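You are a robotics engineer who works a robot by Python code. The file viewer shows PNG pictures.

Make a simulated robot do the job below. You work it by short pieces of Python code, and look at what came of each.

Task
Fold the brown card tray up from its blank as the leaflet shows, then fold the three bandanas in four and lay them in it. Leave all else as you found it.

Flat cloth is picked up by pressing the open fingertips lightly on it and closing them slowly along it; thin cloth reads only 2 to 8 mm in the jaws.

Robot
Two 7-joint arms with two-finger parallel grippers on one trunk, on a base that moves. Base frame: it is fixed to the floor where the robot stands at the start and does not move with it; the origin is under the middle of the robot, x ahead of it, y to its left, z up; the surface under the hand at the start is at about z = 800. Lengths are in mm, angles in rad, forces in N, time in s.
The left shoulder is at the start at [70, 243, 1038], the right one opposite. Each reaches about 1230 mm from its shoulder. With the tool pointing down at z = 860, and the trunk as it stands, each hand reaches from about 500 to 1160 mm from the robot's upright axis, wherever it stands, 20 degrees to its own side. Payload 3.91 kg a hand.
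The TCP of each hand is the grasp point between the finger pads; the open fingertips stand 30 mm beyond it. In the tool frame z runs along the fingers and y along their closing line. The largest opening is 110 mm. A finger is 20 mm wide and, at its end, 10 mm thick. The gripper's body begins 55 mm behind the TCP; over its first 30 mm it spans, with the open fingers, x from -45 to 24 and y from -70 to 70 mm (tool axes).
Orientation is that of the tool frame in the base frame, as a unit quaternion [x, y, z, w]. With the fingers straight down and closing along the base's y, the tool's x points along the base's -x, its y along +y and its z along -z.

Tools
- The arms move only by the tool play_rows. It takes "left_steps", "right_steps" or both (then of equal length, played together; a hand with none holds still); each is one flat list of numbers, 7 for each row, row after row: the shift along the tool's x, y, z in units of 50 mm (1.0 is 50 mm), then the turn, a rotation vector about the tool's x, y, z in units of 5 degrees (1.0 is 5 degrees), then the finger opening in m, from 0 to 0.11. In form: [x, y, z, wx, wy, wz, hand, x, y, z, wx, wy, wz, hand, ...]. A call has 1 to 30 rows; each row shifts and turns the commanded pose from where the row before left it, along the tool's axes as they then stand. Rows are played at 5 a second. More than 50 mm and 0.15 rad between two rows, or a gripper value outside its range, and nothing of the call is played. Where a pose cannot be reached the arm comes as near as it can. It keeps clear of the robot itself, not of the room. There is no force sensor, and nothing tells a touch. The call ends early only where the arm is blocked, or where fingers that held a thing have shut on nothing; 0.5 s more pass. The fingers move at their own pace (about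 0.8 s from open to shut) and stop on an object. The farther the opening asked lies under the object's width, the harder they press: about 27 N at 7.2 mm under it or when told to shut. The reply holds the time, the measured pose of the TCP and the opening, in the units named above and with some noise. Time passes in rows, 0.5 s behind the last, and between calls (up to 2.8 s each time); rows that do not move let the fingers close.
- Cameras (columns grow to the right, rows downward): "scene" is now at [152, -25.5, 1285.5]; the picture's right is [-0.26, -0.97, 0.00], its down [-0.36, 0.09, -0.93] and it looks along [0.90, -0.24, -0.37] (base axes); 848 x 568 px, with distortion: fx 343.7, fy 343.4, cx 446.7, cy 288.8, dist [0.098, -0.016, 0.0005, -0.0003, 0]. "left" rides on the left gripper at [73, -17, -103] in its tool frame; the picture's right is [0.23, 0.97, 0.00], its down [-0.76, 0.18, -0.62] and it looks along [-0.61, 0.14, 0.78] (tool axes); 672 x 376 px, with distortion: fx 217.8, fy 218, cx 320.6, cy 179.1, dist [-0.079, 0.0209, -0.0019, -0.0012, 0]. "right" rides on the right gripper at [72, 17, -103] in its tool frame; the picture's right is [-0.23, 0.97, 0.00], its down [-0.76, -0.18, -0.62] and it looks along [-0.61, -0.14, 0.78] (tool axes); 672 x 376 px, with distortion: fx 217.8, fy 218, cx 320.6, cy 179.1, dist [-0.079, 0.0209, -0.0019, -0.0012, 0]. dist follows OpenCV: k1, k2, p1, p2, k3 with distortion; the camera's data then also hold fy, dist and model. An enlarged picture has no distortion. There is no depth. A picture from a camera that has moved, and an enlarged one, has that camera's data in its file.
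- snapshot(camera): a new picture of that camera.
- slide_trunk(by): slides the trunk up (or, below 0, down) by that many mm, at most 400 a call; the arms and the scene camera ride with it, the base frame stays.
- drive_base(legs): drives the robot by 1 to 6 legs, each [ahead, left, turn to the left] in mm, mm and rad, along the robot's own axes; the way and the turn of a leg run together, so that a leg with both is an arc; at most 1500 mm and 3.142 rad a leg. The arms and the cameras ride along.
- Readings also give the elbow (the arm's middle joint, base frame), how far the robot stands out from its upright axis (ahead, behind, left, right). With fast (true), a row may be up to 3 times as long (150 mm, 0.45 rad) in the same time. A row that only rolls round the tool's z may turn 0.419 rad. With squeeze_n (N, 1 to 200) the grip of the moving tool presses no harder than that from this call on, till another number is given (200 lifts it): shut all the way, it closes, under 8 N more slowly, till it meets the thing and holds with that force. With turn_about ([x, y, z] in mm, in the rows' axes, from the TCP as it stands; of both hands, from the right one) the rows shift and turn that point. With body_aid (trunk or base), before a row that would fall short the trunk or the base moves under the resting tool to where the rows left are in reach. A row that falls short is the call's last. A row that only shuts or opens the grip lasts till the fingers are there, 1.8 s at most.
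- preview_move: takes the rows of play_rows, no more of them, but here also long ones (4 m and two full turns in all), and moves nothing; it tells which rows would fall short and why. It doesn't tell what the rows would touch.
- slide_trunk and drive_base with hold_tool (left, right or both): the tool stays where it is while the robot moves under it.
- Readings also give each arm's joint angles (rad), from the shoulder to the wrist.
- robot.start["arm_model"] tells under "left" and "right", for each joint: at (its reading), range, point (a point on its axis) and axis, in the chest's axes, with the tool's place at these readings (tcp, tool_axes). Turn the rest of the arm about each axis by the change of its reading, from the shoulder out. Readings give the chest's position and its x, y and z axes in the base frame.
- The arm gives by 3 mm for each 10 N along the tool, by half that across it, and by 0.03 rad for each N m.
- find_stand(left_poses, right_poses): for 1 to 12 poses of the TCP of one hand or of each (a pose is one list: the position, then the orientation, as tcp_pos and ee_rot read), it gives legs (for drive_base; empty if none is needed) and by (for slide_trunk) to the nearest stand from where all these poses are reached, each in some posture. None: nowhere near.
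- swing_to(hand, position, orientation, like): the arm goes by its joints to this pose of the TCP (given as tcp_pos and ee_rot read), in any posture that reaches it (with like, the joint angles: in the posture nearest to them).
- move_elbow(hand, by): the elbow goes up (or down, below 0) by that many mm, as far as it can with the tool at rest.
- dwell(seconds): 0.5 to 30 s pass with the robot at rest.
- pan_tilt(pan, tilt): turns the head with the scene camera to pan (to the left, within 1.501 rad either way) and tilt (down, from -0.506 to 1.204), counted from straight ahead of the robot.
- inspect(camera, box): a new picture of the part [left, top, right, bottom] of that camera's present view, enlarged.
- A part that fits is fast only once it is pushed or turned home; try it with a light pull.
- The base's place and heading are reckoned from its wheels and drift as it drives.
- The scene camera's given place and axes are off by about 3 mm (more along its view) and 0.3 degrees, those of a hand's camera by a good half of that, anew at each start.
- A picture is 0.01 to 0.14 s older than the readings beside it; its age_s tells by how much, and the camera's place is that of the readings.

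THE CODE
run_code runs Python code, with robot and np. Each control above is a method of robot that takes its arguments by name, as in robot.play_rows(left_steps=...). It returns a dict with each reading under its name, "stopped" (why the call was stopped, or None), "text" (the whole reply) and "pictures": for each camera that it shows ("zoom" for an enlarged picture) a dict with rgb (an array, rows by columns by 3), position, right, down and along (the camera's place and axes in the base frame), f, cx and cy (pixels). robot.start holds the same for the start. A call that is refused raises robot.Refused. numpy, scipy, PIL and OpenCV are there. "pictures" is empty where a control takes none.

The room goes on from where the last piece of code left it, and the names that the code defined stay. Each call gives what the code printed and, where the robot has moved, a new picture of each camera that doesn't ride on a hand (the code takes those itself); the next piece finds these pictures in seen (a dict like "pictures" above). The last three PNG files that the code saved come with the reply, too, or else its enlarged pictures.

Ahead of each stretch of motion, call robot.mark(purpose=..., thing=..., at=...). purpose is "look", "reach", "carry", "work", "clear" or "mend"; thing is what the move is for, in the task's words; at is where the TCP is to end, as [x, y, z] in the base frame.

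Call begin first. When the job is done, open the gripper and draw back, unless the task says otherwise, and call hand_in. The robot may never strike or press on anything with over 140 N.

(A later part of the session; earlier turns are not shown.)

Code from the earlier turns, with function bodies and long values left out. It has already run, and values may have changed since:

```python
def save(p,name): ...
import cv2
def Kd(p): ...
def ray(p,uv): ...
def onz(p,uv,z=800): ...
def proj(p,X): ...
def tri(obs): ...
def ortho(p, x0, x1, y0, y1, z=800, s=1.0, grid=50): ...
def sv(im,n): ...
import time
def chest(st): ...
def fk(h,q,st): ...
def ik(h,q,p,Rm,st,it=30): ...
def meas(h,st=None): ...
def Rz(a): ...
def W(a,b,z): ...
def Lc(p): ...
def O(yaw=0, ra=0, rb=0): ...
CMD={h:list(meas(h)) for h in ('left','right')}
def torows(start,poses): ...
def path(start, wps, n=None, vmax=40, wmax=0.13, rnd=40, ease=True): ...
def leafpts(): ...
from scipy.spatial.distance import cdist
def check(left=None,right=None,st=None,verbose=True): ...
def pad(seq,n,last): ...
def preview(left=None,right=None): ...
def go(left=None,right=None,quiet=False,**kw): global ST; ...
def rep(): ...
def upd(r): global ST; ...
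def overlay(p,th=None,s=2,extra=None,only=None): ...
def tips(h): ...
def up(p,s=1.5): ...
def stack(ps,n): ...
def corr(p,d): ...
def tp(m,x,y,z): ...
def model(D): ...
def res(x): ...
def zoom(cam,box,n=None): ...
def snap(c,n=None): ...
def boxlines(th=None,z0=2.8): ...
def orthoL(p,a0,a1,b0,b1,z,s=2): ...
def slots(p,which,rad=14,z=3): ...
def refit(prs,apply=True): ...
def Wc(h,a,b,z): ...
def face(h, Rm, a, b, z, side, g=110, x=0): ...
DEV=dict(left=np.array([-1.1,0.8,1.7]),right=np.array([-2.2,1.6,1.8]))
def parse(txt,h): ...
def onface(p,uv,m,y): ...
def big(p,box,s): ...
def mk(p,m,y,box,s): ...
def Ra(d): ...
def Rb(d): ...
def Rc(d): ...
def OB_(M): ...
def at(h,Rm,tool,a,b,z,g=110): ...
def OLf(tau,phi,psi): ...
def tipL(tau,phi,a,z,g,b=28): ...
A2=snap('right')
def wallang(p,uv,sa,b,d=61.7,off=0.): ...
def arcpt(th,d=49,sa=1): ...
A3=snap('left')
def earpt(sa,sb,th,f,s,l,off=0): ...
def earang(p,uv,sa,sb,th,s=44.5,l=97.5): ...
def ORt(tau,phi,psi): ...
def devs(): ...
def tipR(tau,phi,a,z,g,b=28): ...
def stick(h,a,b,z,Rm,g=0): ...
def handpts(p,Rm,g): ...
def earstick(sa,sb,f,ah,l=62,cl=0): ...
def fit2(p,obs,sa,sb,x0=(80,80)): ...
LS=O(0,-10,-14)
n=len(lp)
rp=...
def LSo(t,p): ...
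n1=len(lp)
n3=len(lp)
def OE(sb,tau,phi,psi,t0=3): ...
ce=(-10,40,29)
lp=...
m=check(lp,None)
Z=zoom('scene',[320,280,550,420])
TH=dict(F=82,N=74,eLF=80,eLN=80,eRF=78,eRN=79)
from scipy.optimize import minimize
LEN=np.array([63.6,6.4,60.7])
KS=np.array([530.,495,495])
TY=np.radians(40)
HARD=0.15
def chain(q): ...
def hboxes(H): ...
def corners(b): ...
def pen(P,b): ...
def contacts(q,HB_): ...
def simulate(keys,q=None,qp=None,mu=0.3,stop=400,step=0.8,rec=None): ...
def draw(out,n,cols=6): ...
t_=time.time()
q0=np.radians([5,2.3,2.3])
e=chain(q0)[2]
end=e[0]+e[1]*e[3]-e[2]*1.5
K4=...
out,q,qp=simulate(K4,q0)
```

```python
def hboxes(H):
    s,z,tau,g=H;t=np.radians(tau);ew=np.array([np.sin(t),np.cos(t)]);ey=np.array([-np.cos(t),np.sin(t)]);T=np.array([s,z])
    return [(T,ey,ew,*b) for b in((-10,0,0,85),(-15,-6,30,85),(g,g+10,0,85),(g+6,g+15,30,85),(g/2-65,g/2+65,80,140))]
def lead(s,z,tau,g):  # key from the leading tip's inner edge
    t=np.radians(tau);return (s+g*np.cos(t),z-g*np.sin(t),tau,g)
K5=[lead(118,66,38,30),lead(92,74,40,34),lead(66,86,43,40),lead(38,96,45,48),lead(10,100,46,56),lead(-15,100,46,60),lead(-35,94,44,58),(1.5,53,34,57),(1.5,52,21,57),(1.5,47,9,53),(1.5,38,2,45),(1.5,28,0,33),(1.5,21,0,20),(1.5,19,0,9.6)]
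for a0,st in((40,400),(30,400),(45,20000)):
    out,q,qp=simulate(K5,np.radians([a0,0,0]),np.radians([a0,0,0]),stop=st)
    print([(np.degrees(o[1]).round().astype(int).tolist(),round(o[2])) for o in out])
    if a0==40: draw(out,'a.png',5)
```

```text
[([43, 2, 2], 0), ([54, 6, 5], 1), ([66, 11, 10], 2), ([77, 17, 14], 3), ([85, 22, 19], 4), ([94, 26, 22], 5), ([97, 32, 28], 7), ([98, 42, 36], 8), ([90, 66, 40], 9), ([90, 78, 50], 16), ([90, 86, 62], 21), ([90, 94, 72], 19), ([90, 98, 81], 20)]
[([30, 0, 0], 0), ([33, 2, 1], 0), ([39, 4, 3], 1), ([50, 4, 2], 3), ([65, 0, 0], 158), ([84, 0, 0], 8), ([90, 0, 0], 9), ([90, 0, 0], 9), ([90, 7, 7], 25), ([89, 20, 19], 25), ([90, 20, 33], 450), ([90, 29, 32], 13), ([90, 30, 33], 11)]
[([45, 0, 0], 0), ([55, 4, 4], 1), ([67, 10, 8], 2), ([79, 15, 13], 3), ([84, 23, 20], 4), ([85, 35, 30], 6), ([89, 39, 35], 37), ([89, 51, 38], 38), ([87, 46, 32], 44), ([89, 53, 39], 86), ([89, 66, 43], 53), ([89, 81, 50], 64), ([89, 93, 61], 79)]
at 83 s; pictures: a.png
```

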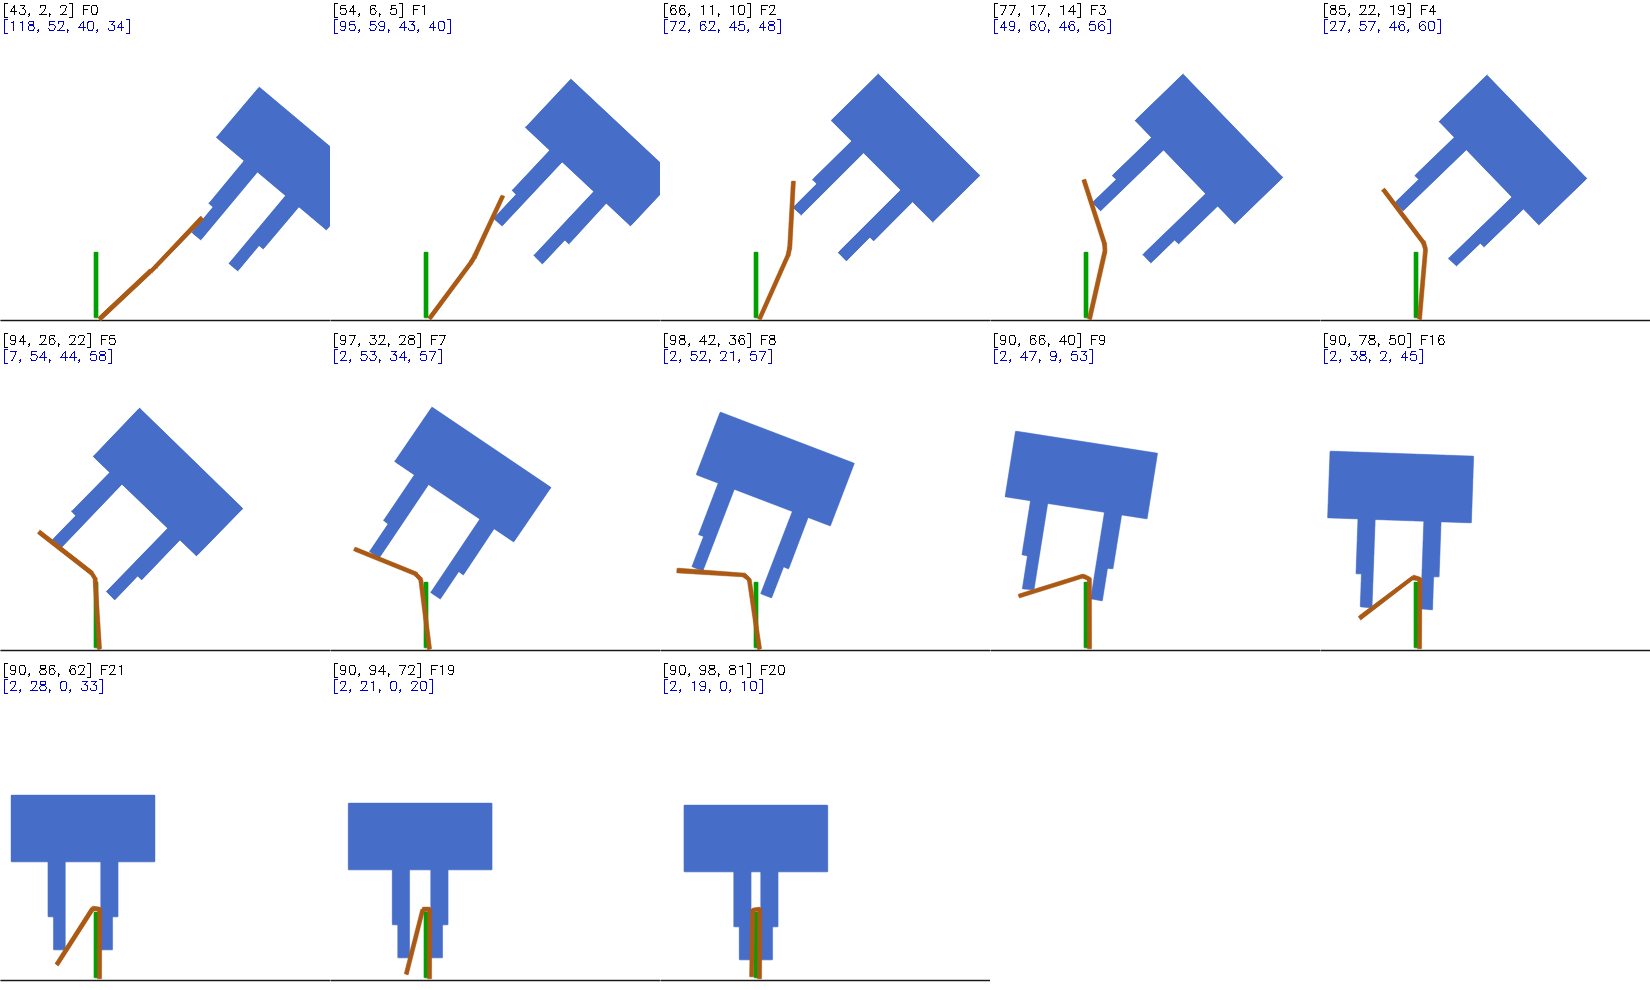

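```python
Lz=zoom('left',[330,30,430,230]);
im,AA,BB=orthoL(Lz,-34,20,268,290,3,4);f=im.astype(float);d=f[...,0]-f[...,2]
print('edge b',[round(float(BB[i][np.argmax(d[i]>0.5*(d[i,-8:].mean()+d[i,:8].mean()))]),1) for i in range(10,200,40)])
DEV['left']=np.array([-1.8,1.0,1.9])
R0_=OE(1,0,0,5)
lp=[at('left',R0_,ce,10,b,z,80) for b,z in((285,6),(283.5,0),(280.5,-0.4),(277.5,-0.4),(276,-0.4))]
lp+=[at('left',OE(1,t,f,5),ce,10,b,z,80) for t,f,b,z in ((0.5,0,275.8,4),(2,5,275.5,9),(4,12,275.1,13),(6,19,274.8,15),(7.5,26,274.6,16),(8,31,274.6,16))]
lp+=[at('left',OE(1,8,31,s),ce,10,274.6,16,80) for s in (2,0)]
m=check(lp,None);preview(lp,None);assert min(m['wall'],m['hands'],m['leafR'],m['leafL'])>15
for i in (4,6,8,10,12):
    p,Rm,g=lp[i];T=np.array([Lc(p+Rm@np.array([x,y,30]))+DEV['left'] for x,y in((-10,40),(10,40),(10,50),(10,-40),(10,-50))]);print(T[:,1:].round(1).tolist())
print('cam',Lc(lp[-1][0]+lp[-1][1]@np.array([95,-40,-90])))
```

```text
edge b [278.9, 278.9, 278.9, 279.1, 279.1]
13 rows {'wall': 145, 'leafL': 111, 'leafR': 196, 'hands': 168, 'arms': 193, 'err': 0}
  left q [0.96, 0.96, -1.53, 1.79, 0.71, -0.74, 1.08] elbow [ 726.3  619.7 1190.1]
  right q [1.36, 0.39, -2.0, 1.53, -1.77, 1.06, -1.82] elbow [ 603.6 -476.2 1265.3]
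every row is in reach
[[275.9, -1.4], [277.7, -1.4], [287.6, -1.9], [198.1, 2.8], [188.2, 3.3]]
[[275.4, 8.0], [277.1, 6.2], [287.0, 5.4], [197.7, 12.6], [187.8, 13.3]]
[[274.6, 14.1], [275.7, 7.4], [285.6, 6.2], [196.7, 17.4], [186.9, 18.7]]
[[274.4, 15.2], [274.7, 4.8], [284.6, 3.4], [195.9, 15.8], [186.1, 17.2]]
[[274.4, 15.2], [273.0, 5.0], [282.8, 3.1], [194.4, 19.6], [184.6, 21.5]]
cam [-141.6  207.8   75.2]
at 83 s; pictures: scene, 182_zoom.png
```

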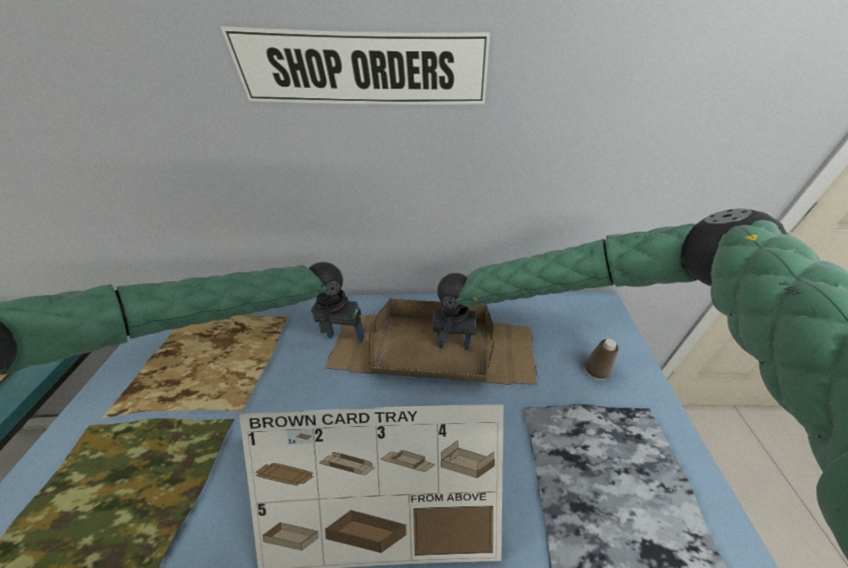

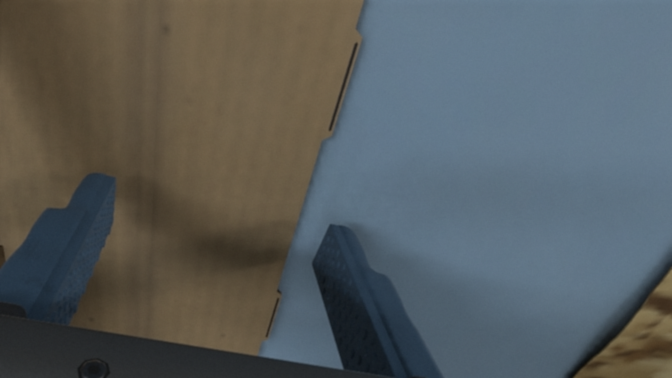

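```python
lp=[at('left',R0_,ce,10,b,z,80) for b,z in((285,6),(283.5,0.4),(280.5,0.1),(277.8,0.1),(276.3,0.1))]
lp+=[at('left',OE(1,t,f,5),ce,10,b,z,80) for t,f,b,z in ((0.5,0,276,4),(2,5,275.7,9),(4,12,275.3,13),(6,19,275,15),(7.5,26,274.8,16),(8,31,274.8,16))]
lp+=[at('left',OE(1,8,31,s),ce,10,274.8,16,80) for s in (2,0)]
robot.mark(purpose='work',thing='left end wall of the brown card tray',at=lp[-1][0].tolist())
r=go(lp,None);print(devs())
A1=zoom('left',[300,60,460,220],'a.png');C1=zoom('scene',[300,290,420,400],'b.png')
```

```text
left loc [-14.1 239.5  43.8] dev [-1.3  0.7  3.1] rot [ 0.3 -0.3  0.1] gap 79.7 q [0.95, 0.97, -1.51, 1.82, 0.68, -0.76, 1.09] elb [717.0, 625.0, 1192.0]
right loc [  2.6 -57.5  33. ] dev [-1.5  3.2  9.1] rot [ 0.   0.  -0.1] gap 60.6 q [1.38, 0.4, -2.0, 1.57, -1.78, 1.07, -1.79] elb [601.0, -482.0, 1274.0]
t 86.4 chest [198.4, 92.0, 1386.3]
{'left': array([ 0.5, -0.3,  1.2]), 'right': array([0.9, 2.3, 7.5])}
at 86 s; pictures: scene, a.png, b.png
```

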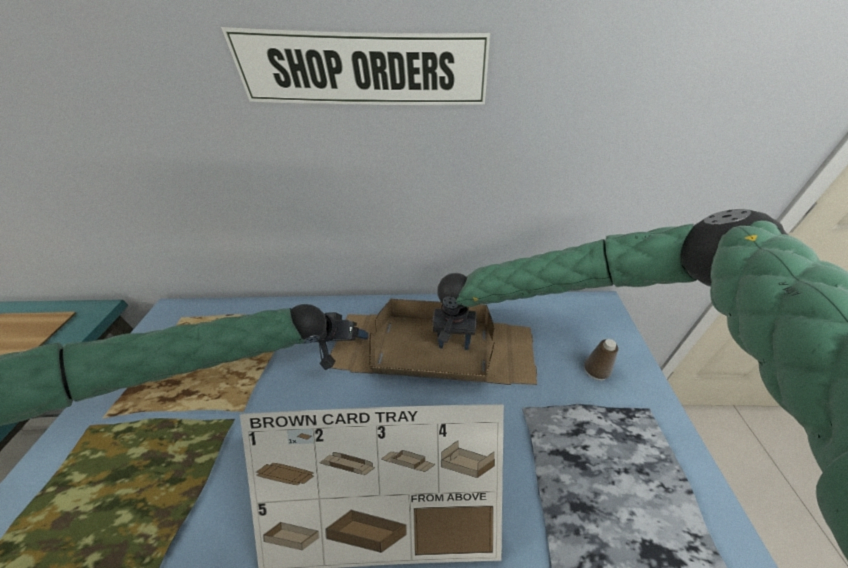

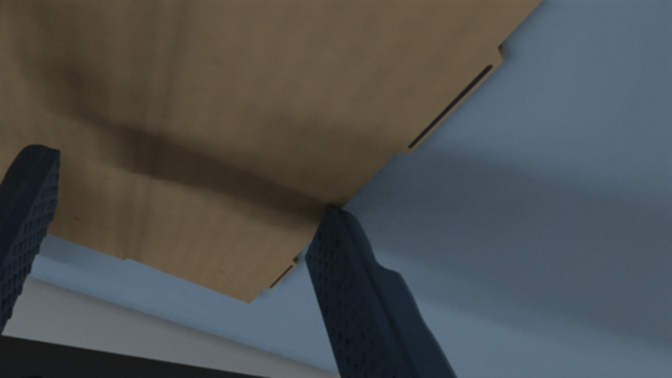

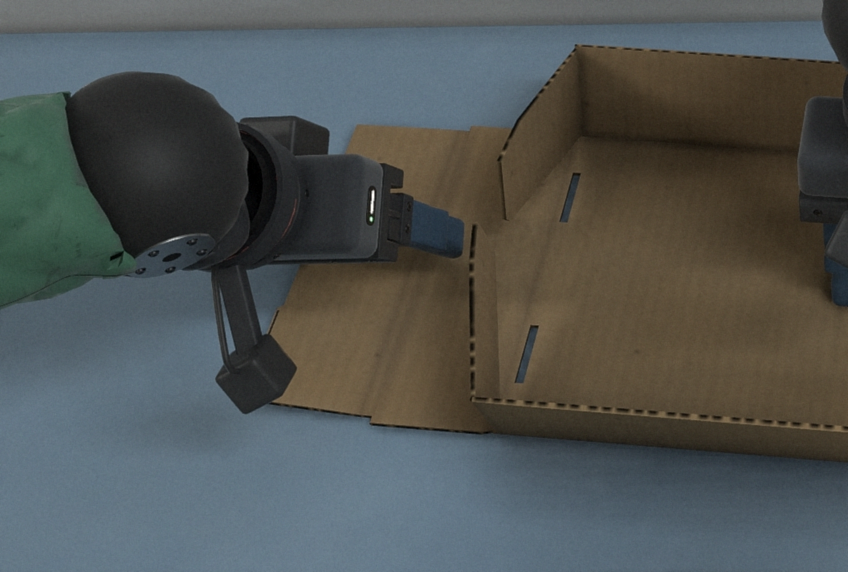

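```python
Z=zoom('scene',[345,290,515,405]);refit(slots(Z,[(1,1),(-1,1),(1,-1),(-1,-1)]),False)
m_=meas('left')
T=np.array([Lc(m_[0]+m_[1]@np.array([x,y,30])) for x,y in((-10,40),(10,40),(10,50),(10,-40))]);print(T)
print(Lc(onz(A1,[(395,156),(345,205),(300,255),(250,302)],803)))
sv(overlay(A1,TH,extra=tips('left')),'a.png');sv(overlay(C1,TH,s=1.3),'b.png')
```

```text
slot 1 1 [ 54.5 140.4 159.3  35.7]
slot -1 1 [-53.4 140.6 165.2  36. ]
slot 1 -1 [  54.4 -142.2  162.6   36.7]
slot -1 -1 [ -53.7 -141.9  166.3   36. ]
shift [ 0.4 -0.8] turn -0.05 res 0.3
[[ 11.1 274.6  16.7]
 [ -6.  273.2   6.4]
 [ -5.7 283.    4.6]
 [ -8.  194.5  20.6]]
[[-34.1 279.7   3. ]
 [ -7.1 279.    3. ]
 [ 32.6 279.8   3. ]
 [ 96.3 277.9   3. ]]
at 86 s; pictures: a.png, b.png
```

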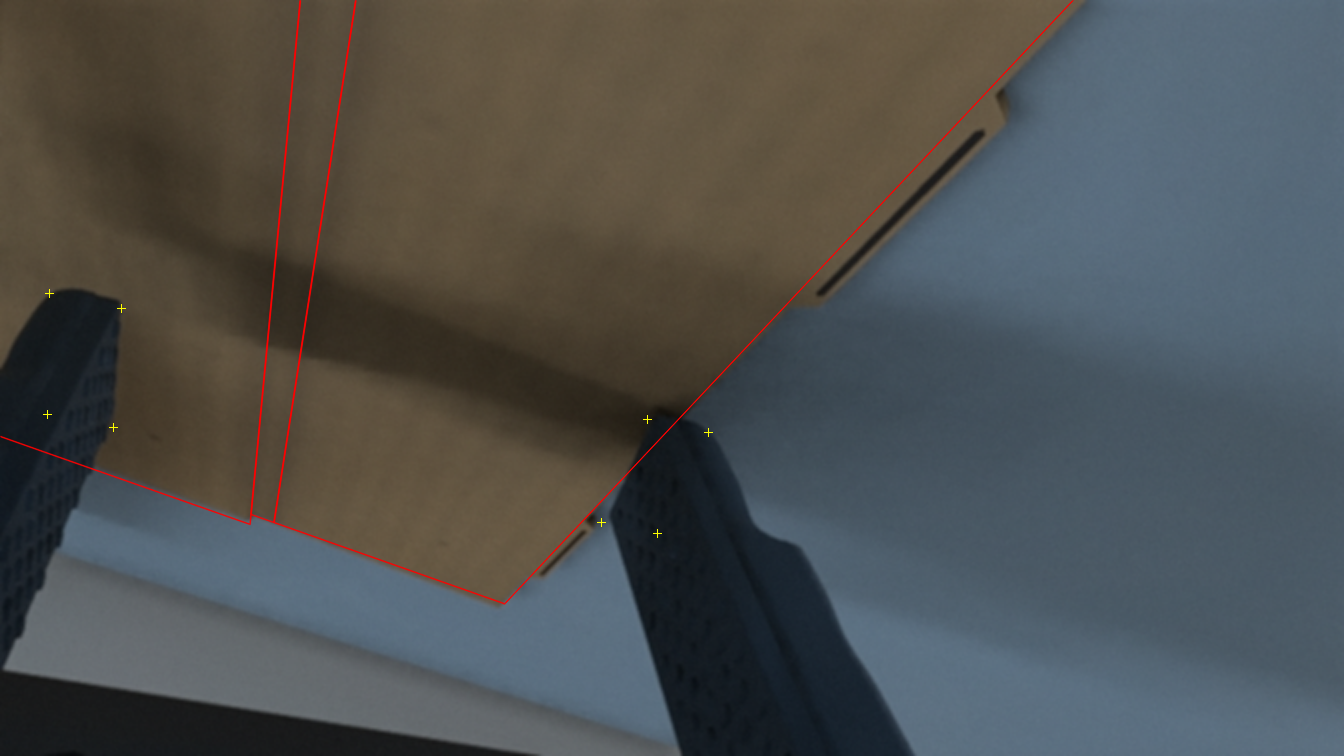

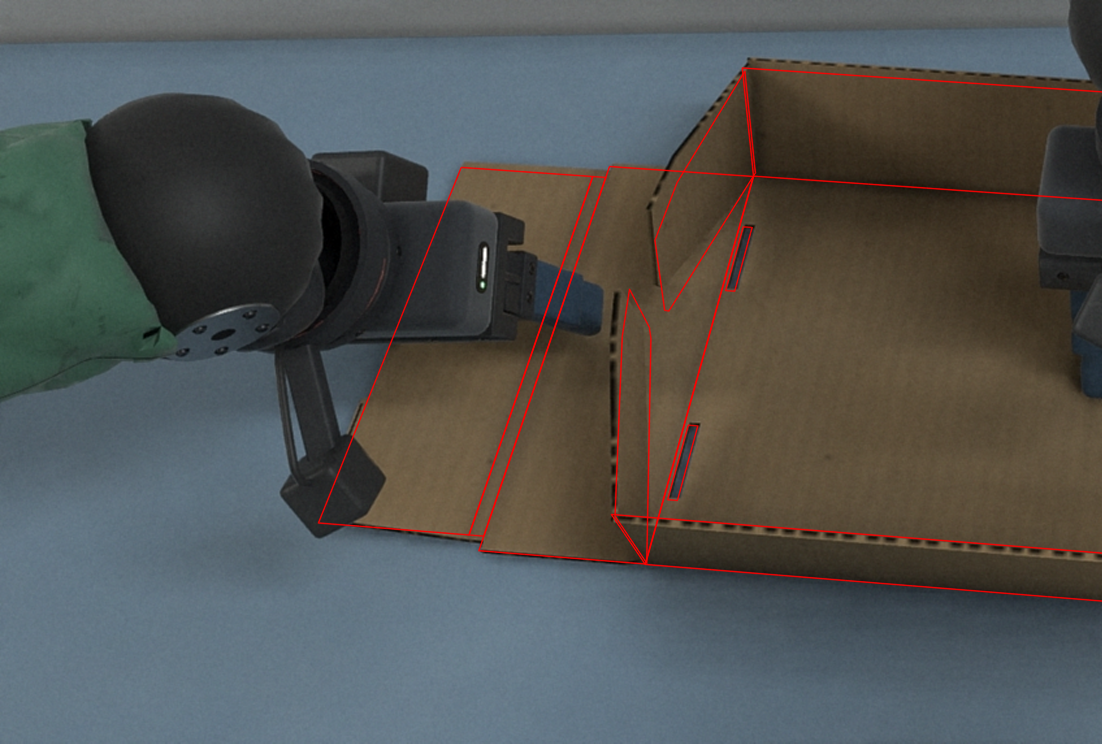

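```python
lp=[at('left',OE(1,t,f,s),ce,10,b,z,80) for t,f,s,b,z in((7,26,1,281,17),(5,19,2,285,15),(3,12,3,286,11),(1,5,4,286,6),(0,0,5,285,1),(0,0,5,282,-0.2),(0,0,5,277.5,-0.2),(0,0,5,274,-0.2))]
robot.mark(purpose='mend',thing='left end wall of the brown card tray',at=lp[-1][0].tolist())
r=go(lp,None);print(devs())
A1=zoom('left',[330,110,430,190]);C1=zoom('scene',[300,290,420,400])
sv(overlay(A1,TH,extra=tips('left'),s=1.5),'a.png');sv(overlay(C1,TH,s=1.3),'b.png')
```

```text
left loc [ -3.5 239.9  32. ] dev [-2.   4.3  3. ] rot [ 0.5 -0.2  0.2] gap 81.1 q [1.14, 0.82, -1.64, 1.6, 1.27, -1.17, 0.67] elb [782.0, 545.0, 1219.0]
right loc [  2.6 -57.5  33. ] dev [-1.5  3.2  9.1] rot [ 0.   0.  -0.1] gap 60.6 q [1.38, 0.4, -2.0, 1.57, -1.78, 1.07, -1.79] elb [601.0, -483.0, 1274.0]
t 88.3 chest [199.1, 91.9, 1385.8]
{'left': array([-0.2,  3.3,  1.1]), 'right': array([0.9, 2.3, 7.5])}
at 88 s; pictures: scene, a.png, b.png
```

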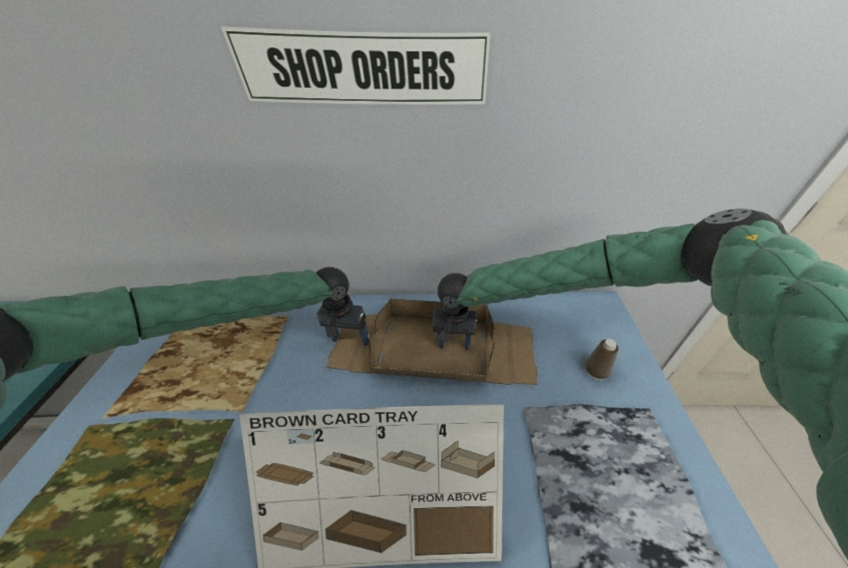

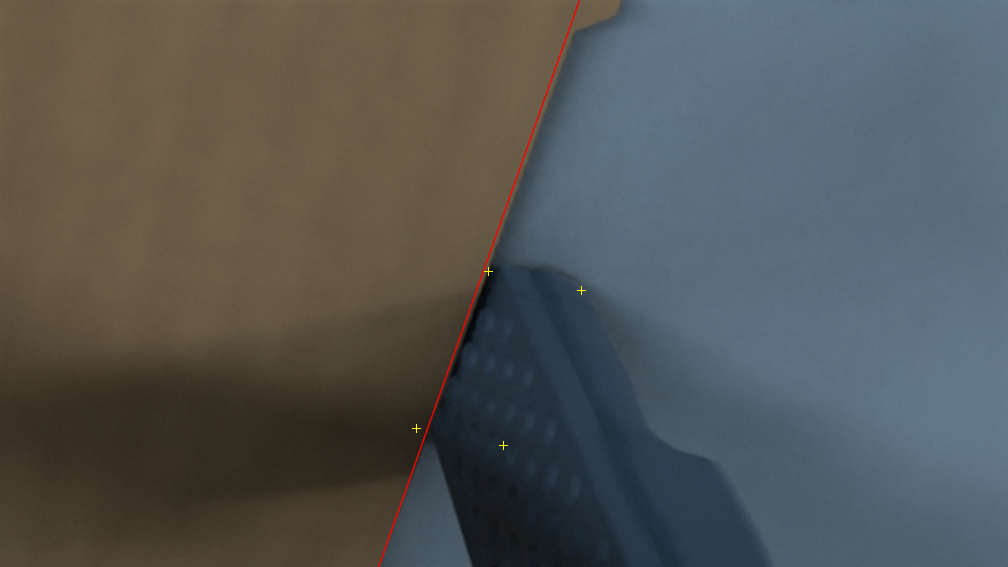

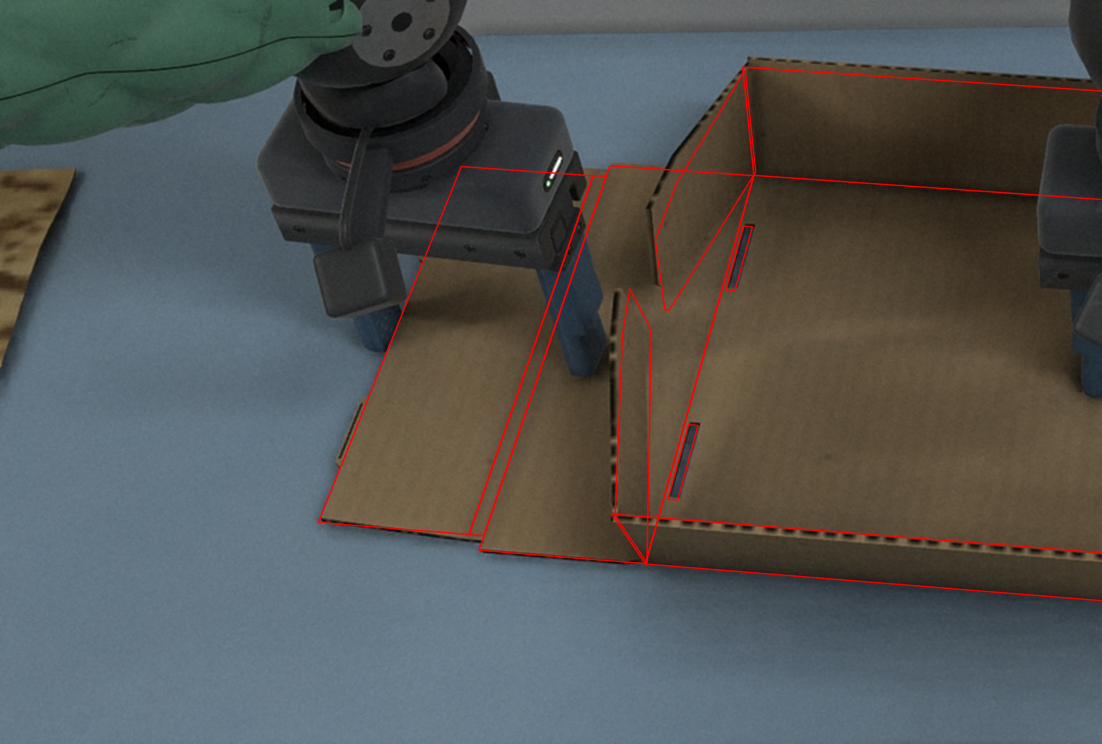

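```python
lp=[at('left',OE(1,t,0,5),ce,10,b,z,80) for t,b,z in ((0.3,273.8,3),(1,273.2,8),(2,272.2,13))]
robot.mark(purpose='work',thing='left end wall of the brown card tray',at=lp[-1][0].tolist())
r=go(lp,None);print(devs())
A1=zoom('left',[330,110,430,190]);C1=zoom('scene',[300,290,420,400])
sv(overlay(A1,TH,extra=tips('left'),s=1.5,only=['none']),'a.png');sv(overlay(C1,TH,s=1.3),'b.png')
```

```text
left loc [ -3.3 239.4  45.6] dev [-1.8  4.6  2.2] rot [0.9 0.  0.4] gap 81.6 q [1.15, 0.83, -1.62, 1.62, 1.3, -1.18, 0.66] elb [780.0, 551.0, 1224.0]
right loc [  2.9 -57.5  33. ] dev [-1.3  3.1  9.1] rot [ 0.   0.  -0.1] gap 60.6 q [1.38, 0.4, -2.0, 1.57, -1.78, 1.07, -1.79] elb [600.0, -483.0, 1274.0]
t 89.3 chest [199.5, 92.5, 1385.8]
{'left': array([0. , 3.6, 0.3]), 'right': array([1.1, 2.2, 7.5])}
at 89 s; pictures: scene, a.png, b.png
```

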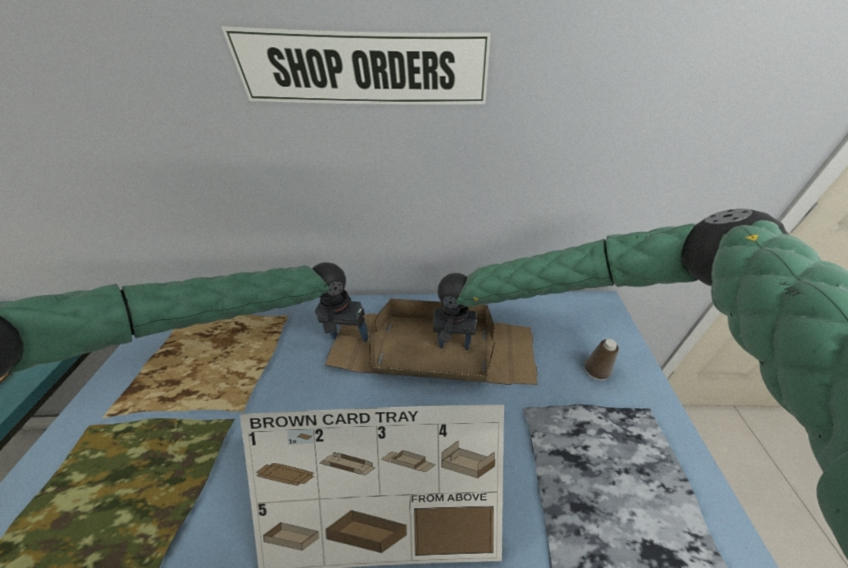

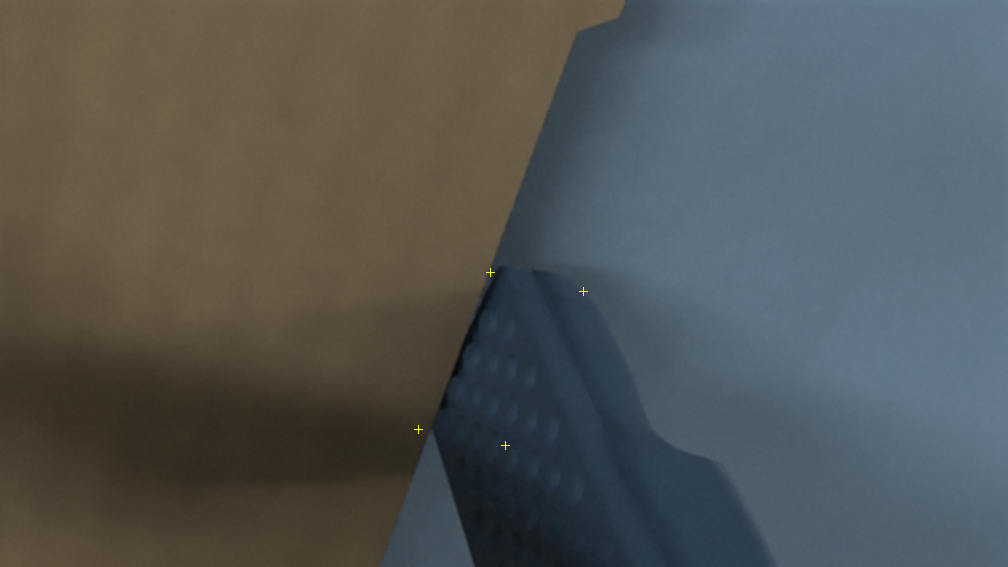

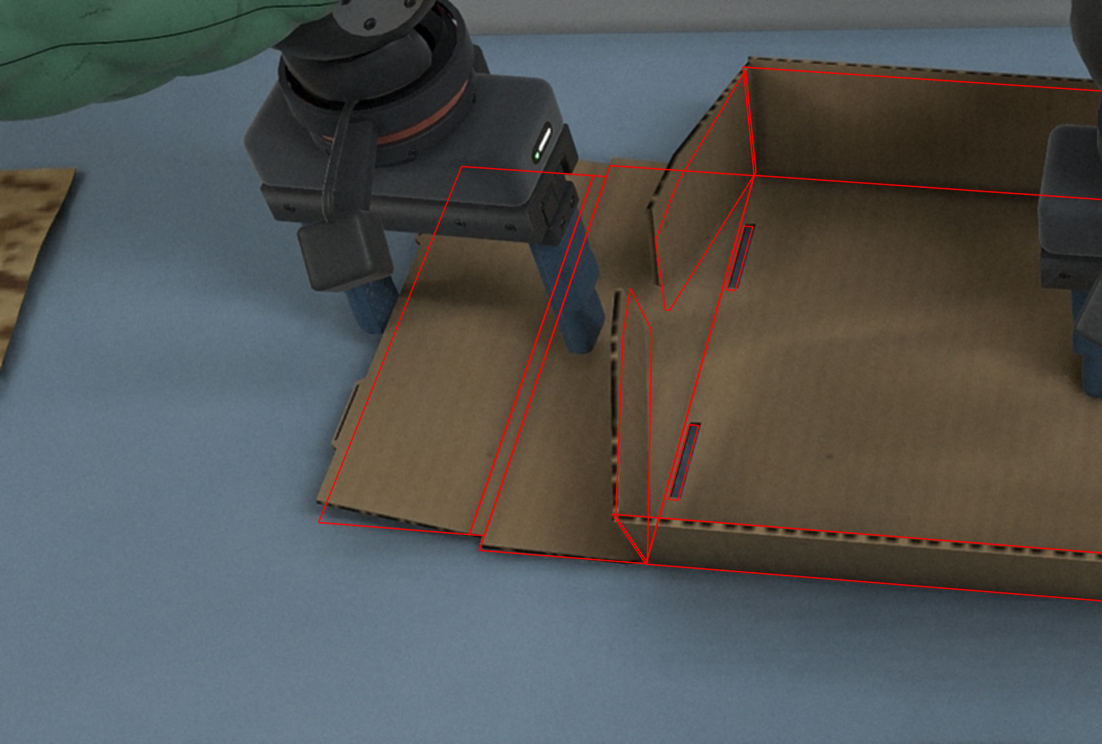

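```python
lp=[at('left',OE(1,t,f,5),ce,10,b,z,80) for t,f,b,z in ((3,5,272.1,13.5),(4.5,11,272,14),(6,17,271.9,14),(7.5,23,271.8,14),(8,27,271.8,14))]
lp+=[at('left',OE(1,8,27,s),ce,10,272.2,14,80) for s in (2,0)]
r=go(lp,None);d=devs();print(d)
A1=zoom('left',[330,110,430,190],'a.png')
assert d['left'][1]>1.2
B0_=147.7
def EK(h,sb,s,z,tau,g,phi=0,a=0): return at(h,OE(sb,tau,phi,0,0),(0,sb*g/2,30),a,sb*(B0_+s),z,g)
p=Lc(CMD['left'][0]+CMD['left'][1]@np.array([0,40,30]))+DEV['left'];print(p,p[1]-B0_)
K=[(121,10,17,80,25),(116,13,24,80,21),(108,18,31,80,16),(95,27,37,84,10),(76,39,42,90,4),(53,47,45,96,0),(31,51,45,100,0),(14,54,45,100,0),(3,55,45,100,0),(0,55,45,100,0)]
lp=[EK('left',1,*k) for k in K]
m=check(lp,None);assert min(m['wall'],m['hands'],m['leafR'],m['leafL'])>15
robot.mark(purpose='work',thing='left end wall of the brown card tray',at=lp[-1][0].tolist())
r=go(lp,None);print(devs())
C1=zoom('scene',[320,290,440,400],'b.png');A2=snap('left');A3=snap('right');stack([A2,A3],'c.png')
```

```text
left loc [-12.5 238.3  42.8] dev [-1.3  1.9  2.4] rot [ 0.4 -0.1  0.3] gap 80.3 q [0.99, 0.96, -1.54, 1.8, 0.8, -0.79, 1.03] elb [727.0, 617.0, 1200.0]
right loc [  3.3 -57.3  33. ] dev [-0.9  3.3  9.1] rot [ 0.  0. -0.] gap 60.8 q [1.38, 0.4, -2.0, 1.57, -1.78, 1.07, -1.79] elb [601.0, -483.0, 1274.0]
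t 91.2 chest [199.0, 92.3, 1386.2]
{'left': array([0.5, 0.9, 0.5]), 'right': array([1.5, 2.4, 7.5])}
Traceback (most recent call last):
  File "code57", line 6, in <module>
    assert d['left'][1]>1.2
           ^^^^^^^^^^^^^^^^
AssertionError
at 91 s; pictures: scene, a.png
```

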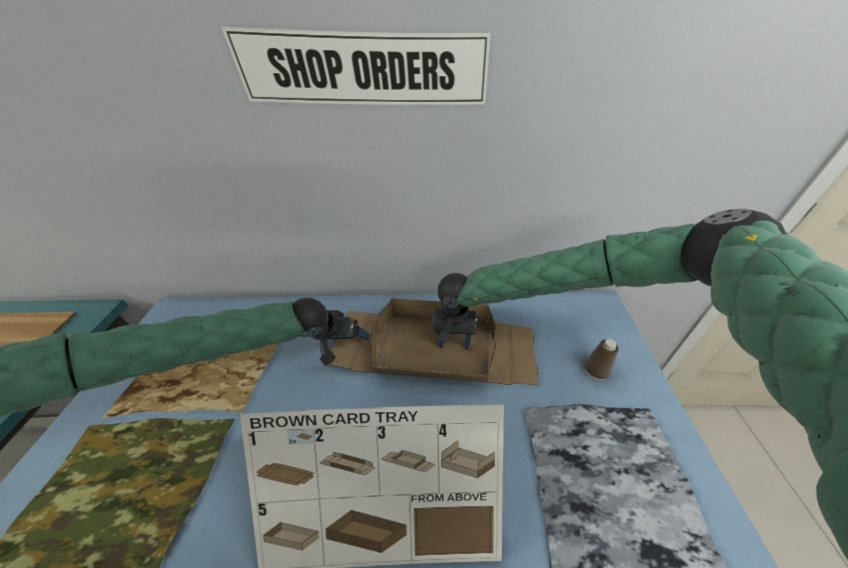

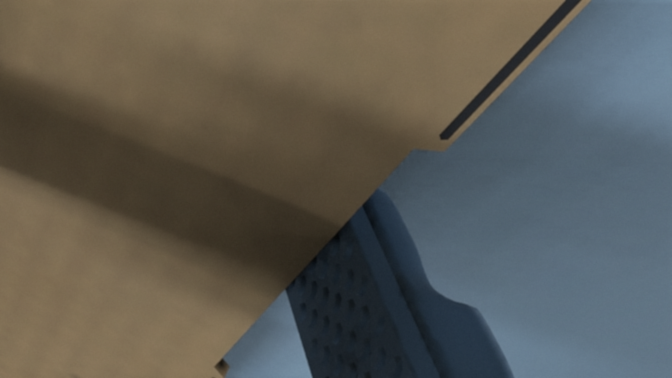

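```python
Z=zoom('scene',[345,290,515,405]);refit(slots(Z,[(1,1),(-1,1),(1,-1),(-1,-1)]))
B0_=147.7
def EK(h,sb,s,z,tau,g,phi=0,a=0): return at(h,OE(sb,tau,phi,0,0),(0,sb*g/2,30),a,sb*(B0_+s),z,g)
p=Lc(CMD['left'][0]+CMD['left'][1]@np.array([0,40,30]))+DEV['left'];print(p,p[1]-B0_)
s0=p[1]-B0_
K=[(s0-3,p[2]+1.5,17,80,25),(s0-8,p[2]+4,24,80,21),(109,18,31,80,16),(95,27,37,84,10),(76,39,42,90,4),(53,47,45,96,0),(31,51,45,100,0),(14,54,45,100,0),(3,55,45,100,0),(0,55,45,100,0)]
lp=[EK('left',1,*k) for k in K]
m=check(lp,None);assert min(m['wall'],m['hands'],m['leafR'],m['leafL'])>15
robot.mark(purpose='work',thing='left end wall of the brown card tray',at=lp[-1][0].tolist())
r=go(lp,None);print(devs())
C1=zoom('scene',[320,290,440,400],'b.png');A2=snap('left');A3=snap('right');stack([A2,A3],'c.png')
```

```text
slot 1 1 [ 55.4 137.  164.2  35.7]
slot -1 1 [-52.4 137.4 163.4  36. ]
slot 1 -1 [  54.8 -145.7  171.9   36.3]
slot -1 -1 [ -53.5 -145.   164.8   36. ]
shift [ 1.1 -4.1] turn -0.18 res 0.4
BF [ 911.4 -100.2  800. ] -23.00
[ -0.4 275.5   8.6] 127.78252785647192
10 rows {'wall': 139, 'leafL': 130, 'leafR': 196, 'hands': 60, 'arms': 210, 'err': 0}
  left q [1.05, 0.82, -1.48, 1.58, 1.98, -0.89, 0.32] elbow [ 771.6  554.8 1192.6]
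  right q [1.36, 0.39, -2.0, 1.53, -1.77, 1.06, -1.82] elbow [ 603.5 -475.6 1265.8]
left loc [  0.3 134.  112. ] dev [-1.5  1.5  2.3] rot [ 0.1  0.1 -0. ] gap 100.2 q [1.03, 0.84, -1.44, 1.62, 1.94, -0.9, 0.35] elb [762.0, 561.0, 1192.0]
right loc [  2.5 -53.   33. ] dev [-0.8  3.6  9.1] rot [ 0.  -0.1 -0.1] gap 61.0 q [1.38, 0.4, -2.0, 1.57, -1.78, 1.07, -1.79] elb [601.0, -482.0, 1274.0]
t 93.5 chest [199.6, 91.7, 1386.5]
{'left': array([0.3, 0.5, 0.4]), 'right': array([1.6, 2.7, 7.5])}
[(376, 672, 3), (376, 672, 3)]
at 94 s; pictures: scene, b.png, c.png
```

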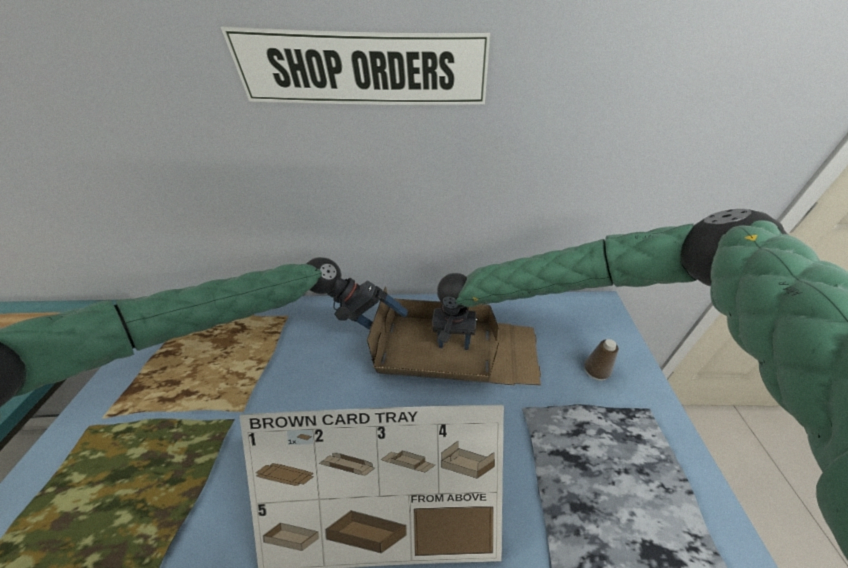

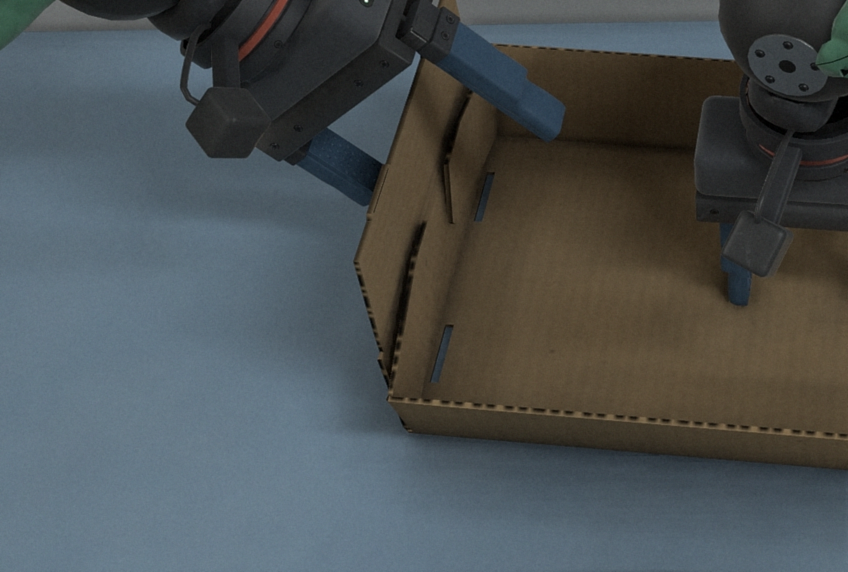

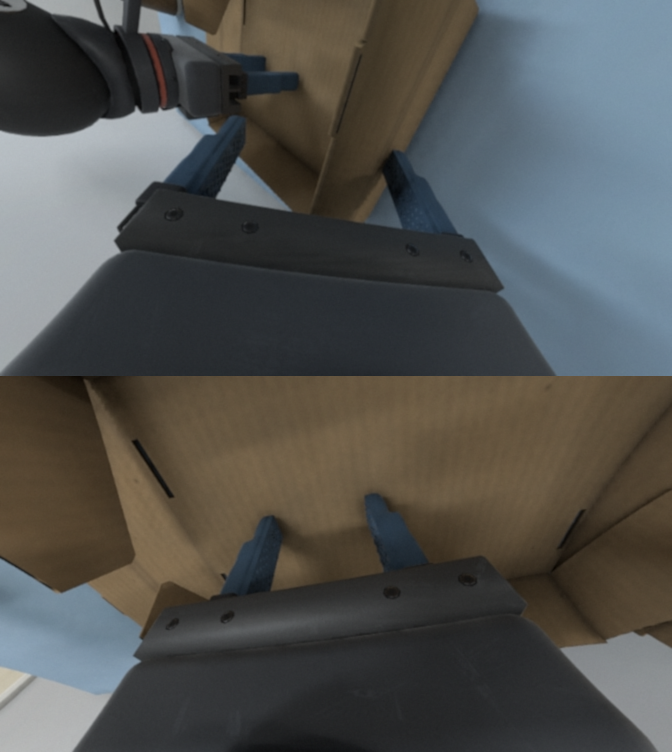

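```python
Z=zoom('scene',[345,290,515,405]);refit(slots(Z,[(1,1),(-1,1),(1,-1),(-1,-1)]))
Zc=zoom('scene',[560,325,640,390],'a.png')
sv(overlay(C1,dict(F=78,N=73,eLF=88,eLN=88,L=88),s=1.3),'b.png')
```

```text
slot 1 1 [ 54.7 135.5 183.3  36. ]
slot -1 1 [-53.5 135.6 188.   36.7]
slot 1 -1 [  54.5 -147.4  176.6   36.7]
slot -1 -1 [ -53.9 -147.   164.1   35.7]
shift [ 0.5 -5.8] turn -0.07 res 0.4
BF [ 909.5 -105.7  800. ] -23.07
at 94 s; pictures: a.png, b.png
```

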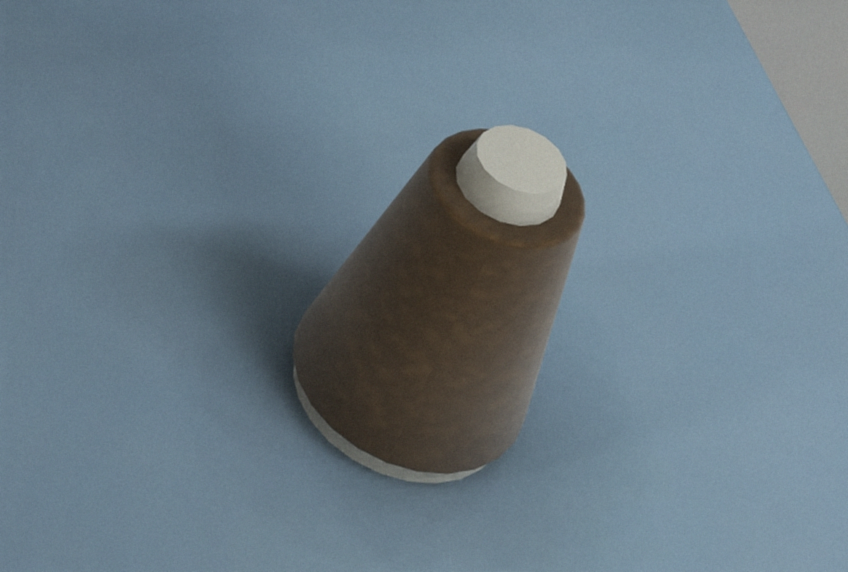

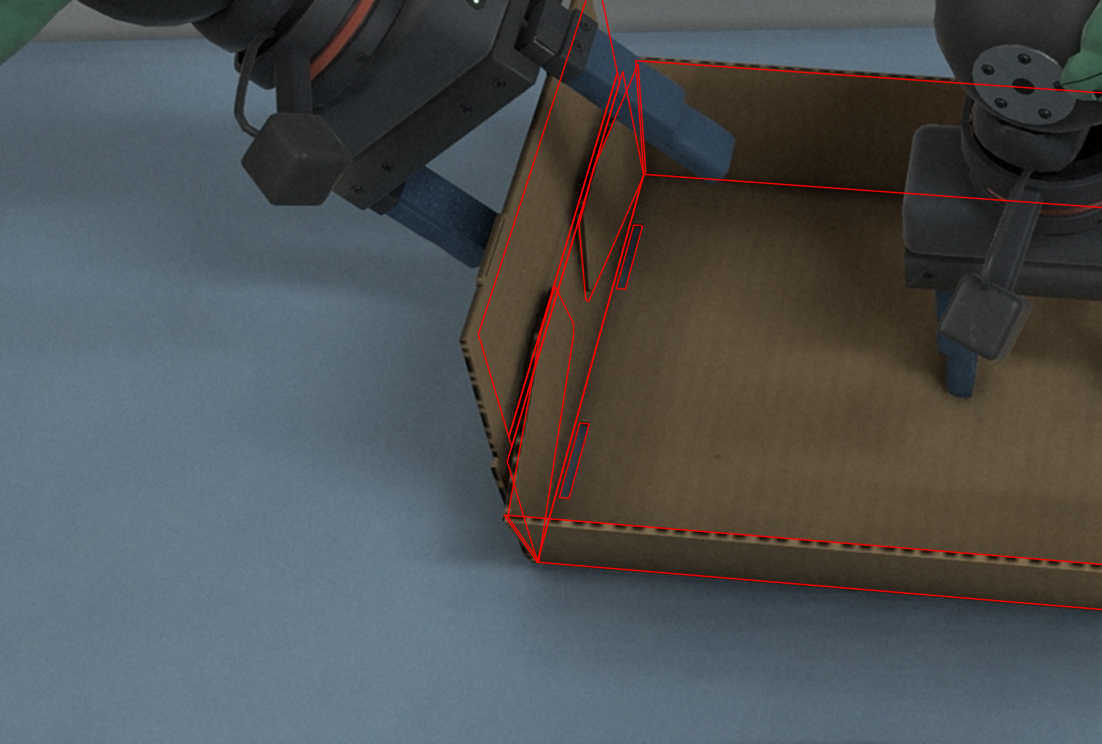

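```python
cb=onz(Zc,(412,378),803)[0];print('cone base',cb,Lc(cb),[onz(Zc,(521,159),z)[0] for z in(910,920,930)])
CONE=np.array([cb[0],cb[1],800.])
def conepts():
    return np.array([CONE+[r_*np.cos(t),r_*np.sin(t),z] for z,r_ in((0,36),(25,33),(50,30),(75,26),(105,22),(124,13)) for t in np.linspace(0,6.28,14,endpoint=False)])
def conechk(seq):
    d=min(cdist(handpts(*p),conepts()).min() for p in seq);print('cone clearance',round(d));return d
DEV['right']=np.array([-2.0,1.2,1.8])
def EKr(s,z,tau,g,phi=0,a=0): return EK('right',-1,s,z,tau,g,phi,a)
lp=[EK('left',1,*k) for k in[(12,54,45,100),(32,49,45,100),(58,40,43,100),(88,42,38,100),(118,64,32,100)]]
lp+=path(lp[-1],[stick('left',0,235,150,O(0,-22,0),80),stick('left',0,125,150,O(0,-8,0),60),stick('left',0,55,100,O(0),60),stick('left',0,52,10,O(0),60)],rnd=30,vmax=46)
lp+=[stick('left',0,52,0,O(0),60),stick('left',0,52,-7,O(0),60)]
n=len(lp)
cer=(-10,-40,29)
rp=[tuple(CMD['right'])]*4
rp+=path(CMD['right'],[stick('right',2,-62,105,O(0),66),stick('right',0,-235,105,OE(-1,0,0,4),78),at('right',OE(-1,0,0,5),cer,10,-286,16,80)],rnd=26,n=n-5)
rp=pad(rp,n,None)
m=check(lp,rp);preview(lp,rp);conechk(rp)
print([ Lc(p+Rm@np.array([0,g*500+10,30])).round().tolist() for p,Rm,g in rp[4:]])
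print([ Lc(p+Rm@np.array([0,g*500+10,30])).round().tolist() for p,Rm,g in lp])
```

```text
cone base [ 713.3 -493.4  803. ] [ -28.7 -433.6    3. ] [array([ 714.3, -492.4,  910. ]), array([ 708.7, -484.5,  920. ]), array([ 703.1, -476.6,  930. ])]
17 rows {'wall': 135, 'leafL': 129, 'leafR': 196, 'hands': 67, 'arms': 170, 'err': 0}
  left q [1.21, 0.52, -1.77, 1.55, 1.24, -1.2, 1.03] elbow [ 834.2  391.9 1204.5]
  right q [1.4, 0.74, -2.03, 1.71, -1.77, 0.98, -2.09] elbow [ 474.6 -605.7 1302.6]
every row is in reach
cone clearance 92
[[3.0, -12.0, 11.0], [3.0, -15.0, 46.0], [4.0, -19.0, 81.0], [4.0, -34.0, 102.0], [3.0, -67.0, 104.0], [2.0, -101.0, 104.0], [0.0, -135.0, 105.0], [-1.0, -168.0, 105.0], [-2.0, -189.0, 89.0], [-4.0, -194.0, 55.0], [-5.0, -197.0, 30.0], [-6.0, -198.0, 18.0], [-6.0, -198.0, 18.0]]
[[2.0, 166.0, 45.0], [2.0, 186.0, 40.0], [2.0, 212.0, 31.0], [2.0, 243.0, 34.0], [2.0, 273.0, 57.0], [2.0, 276.0, 81.0], [2.0, 273.0, 124.0], [2.0, 238.0, 134.0], [2.0, 196.0, 139.0], [2.0, 157.0, 136.0], [2.0, 124.0, 117.0], [2.0, 97.0, 92.0], [2.0, 92.0, 52.0], [2.0, 91.0, 23.0], [2.0, 91.0, 8.0], [2.0, 91.0, -2.0], [2.0, 91.0, -9.0]]
at 94 s; pictures: scene
```

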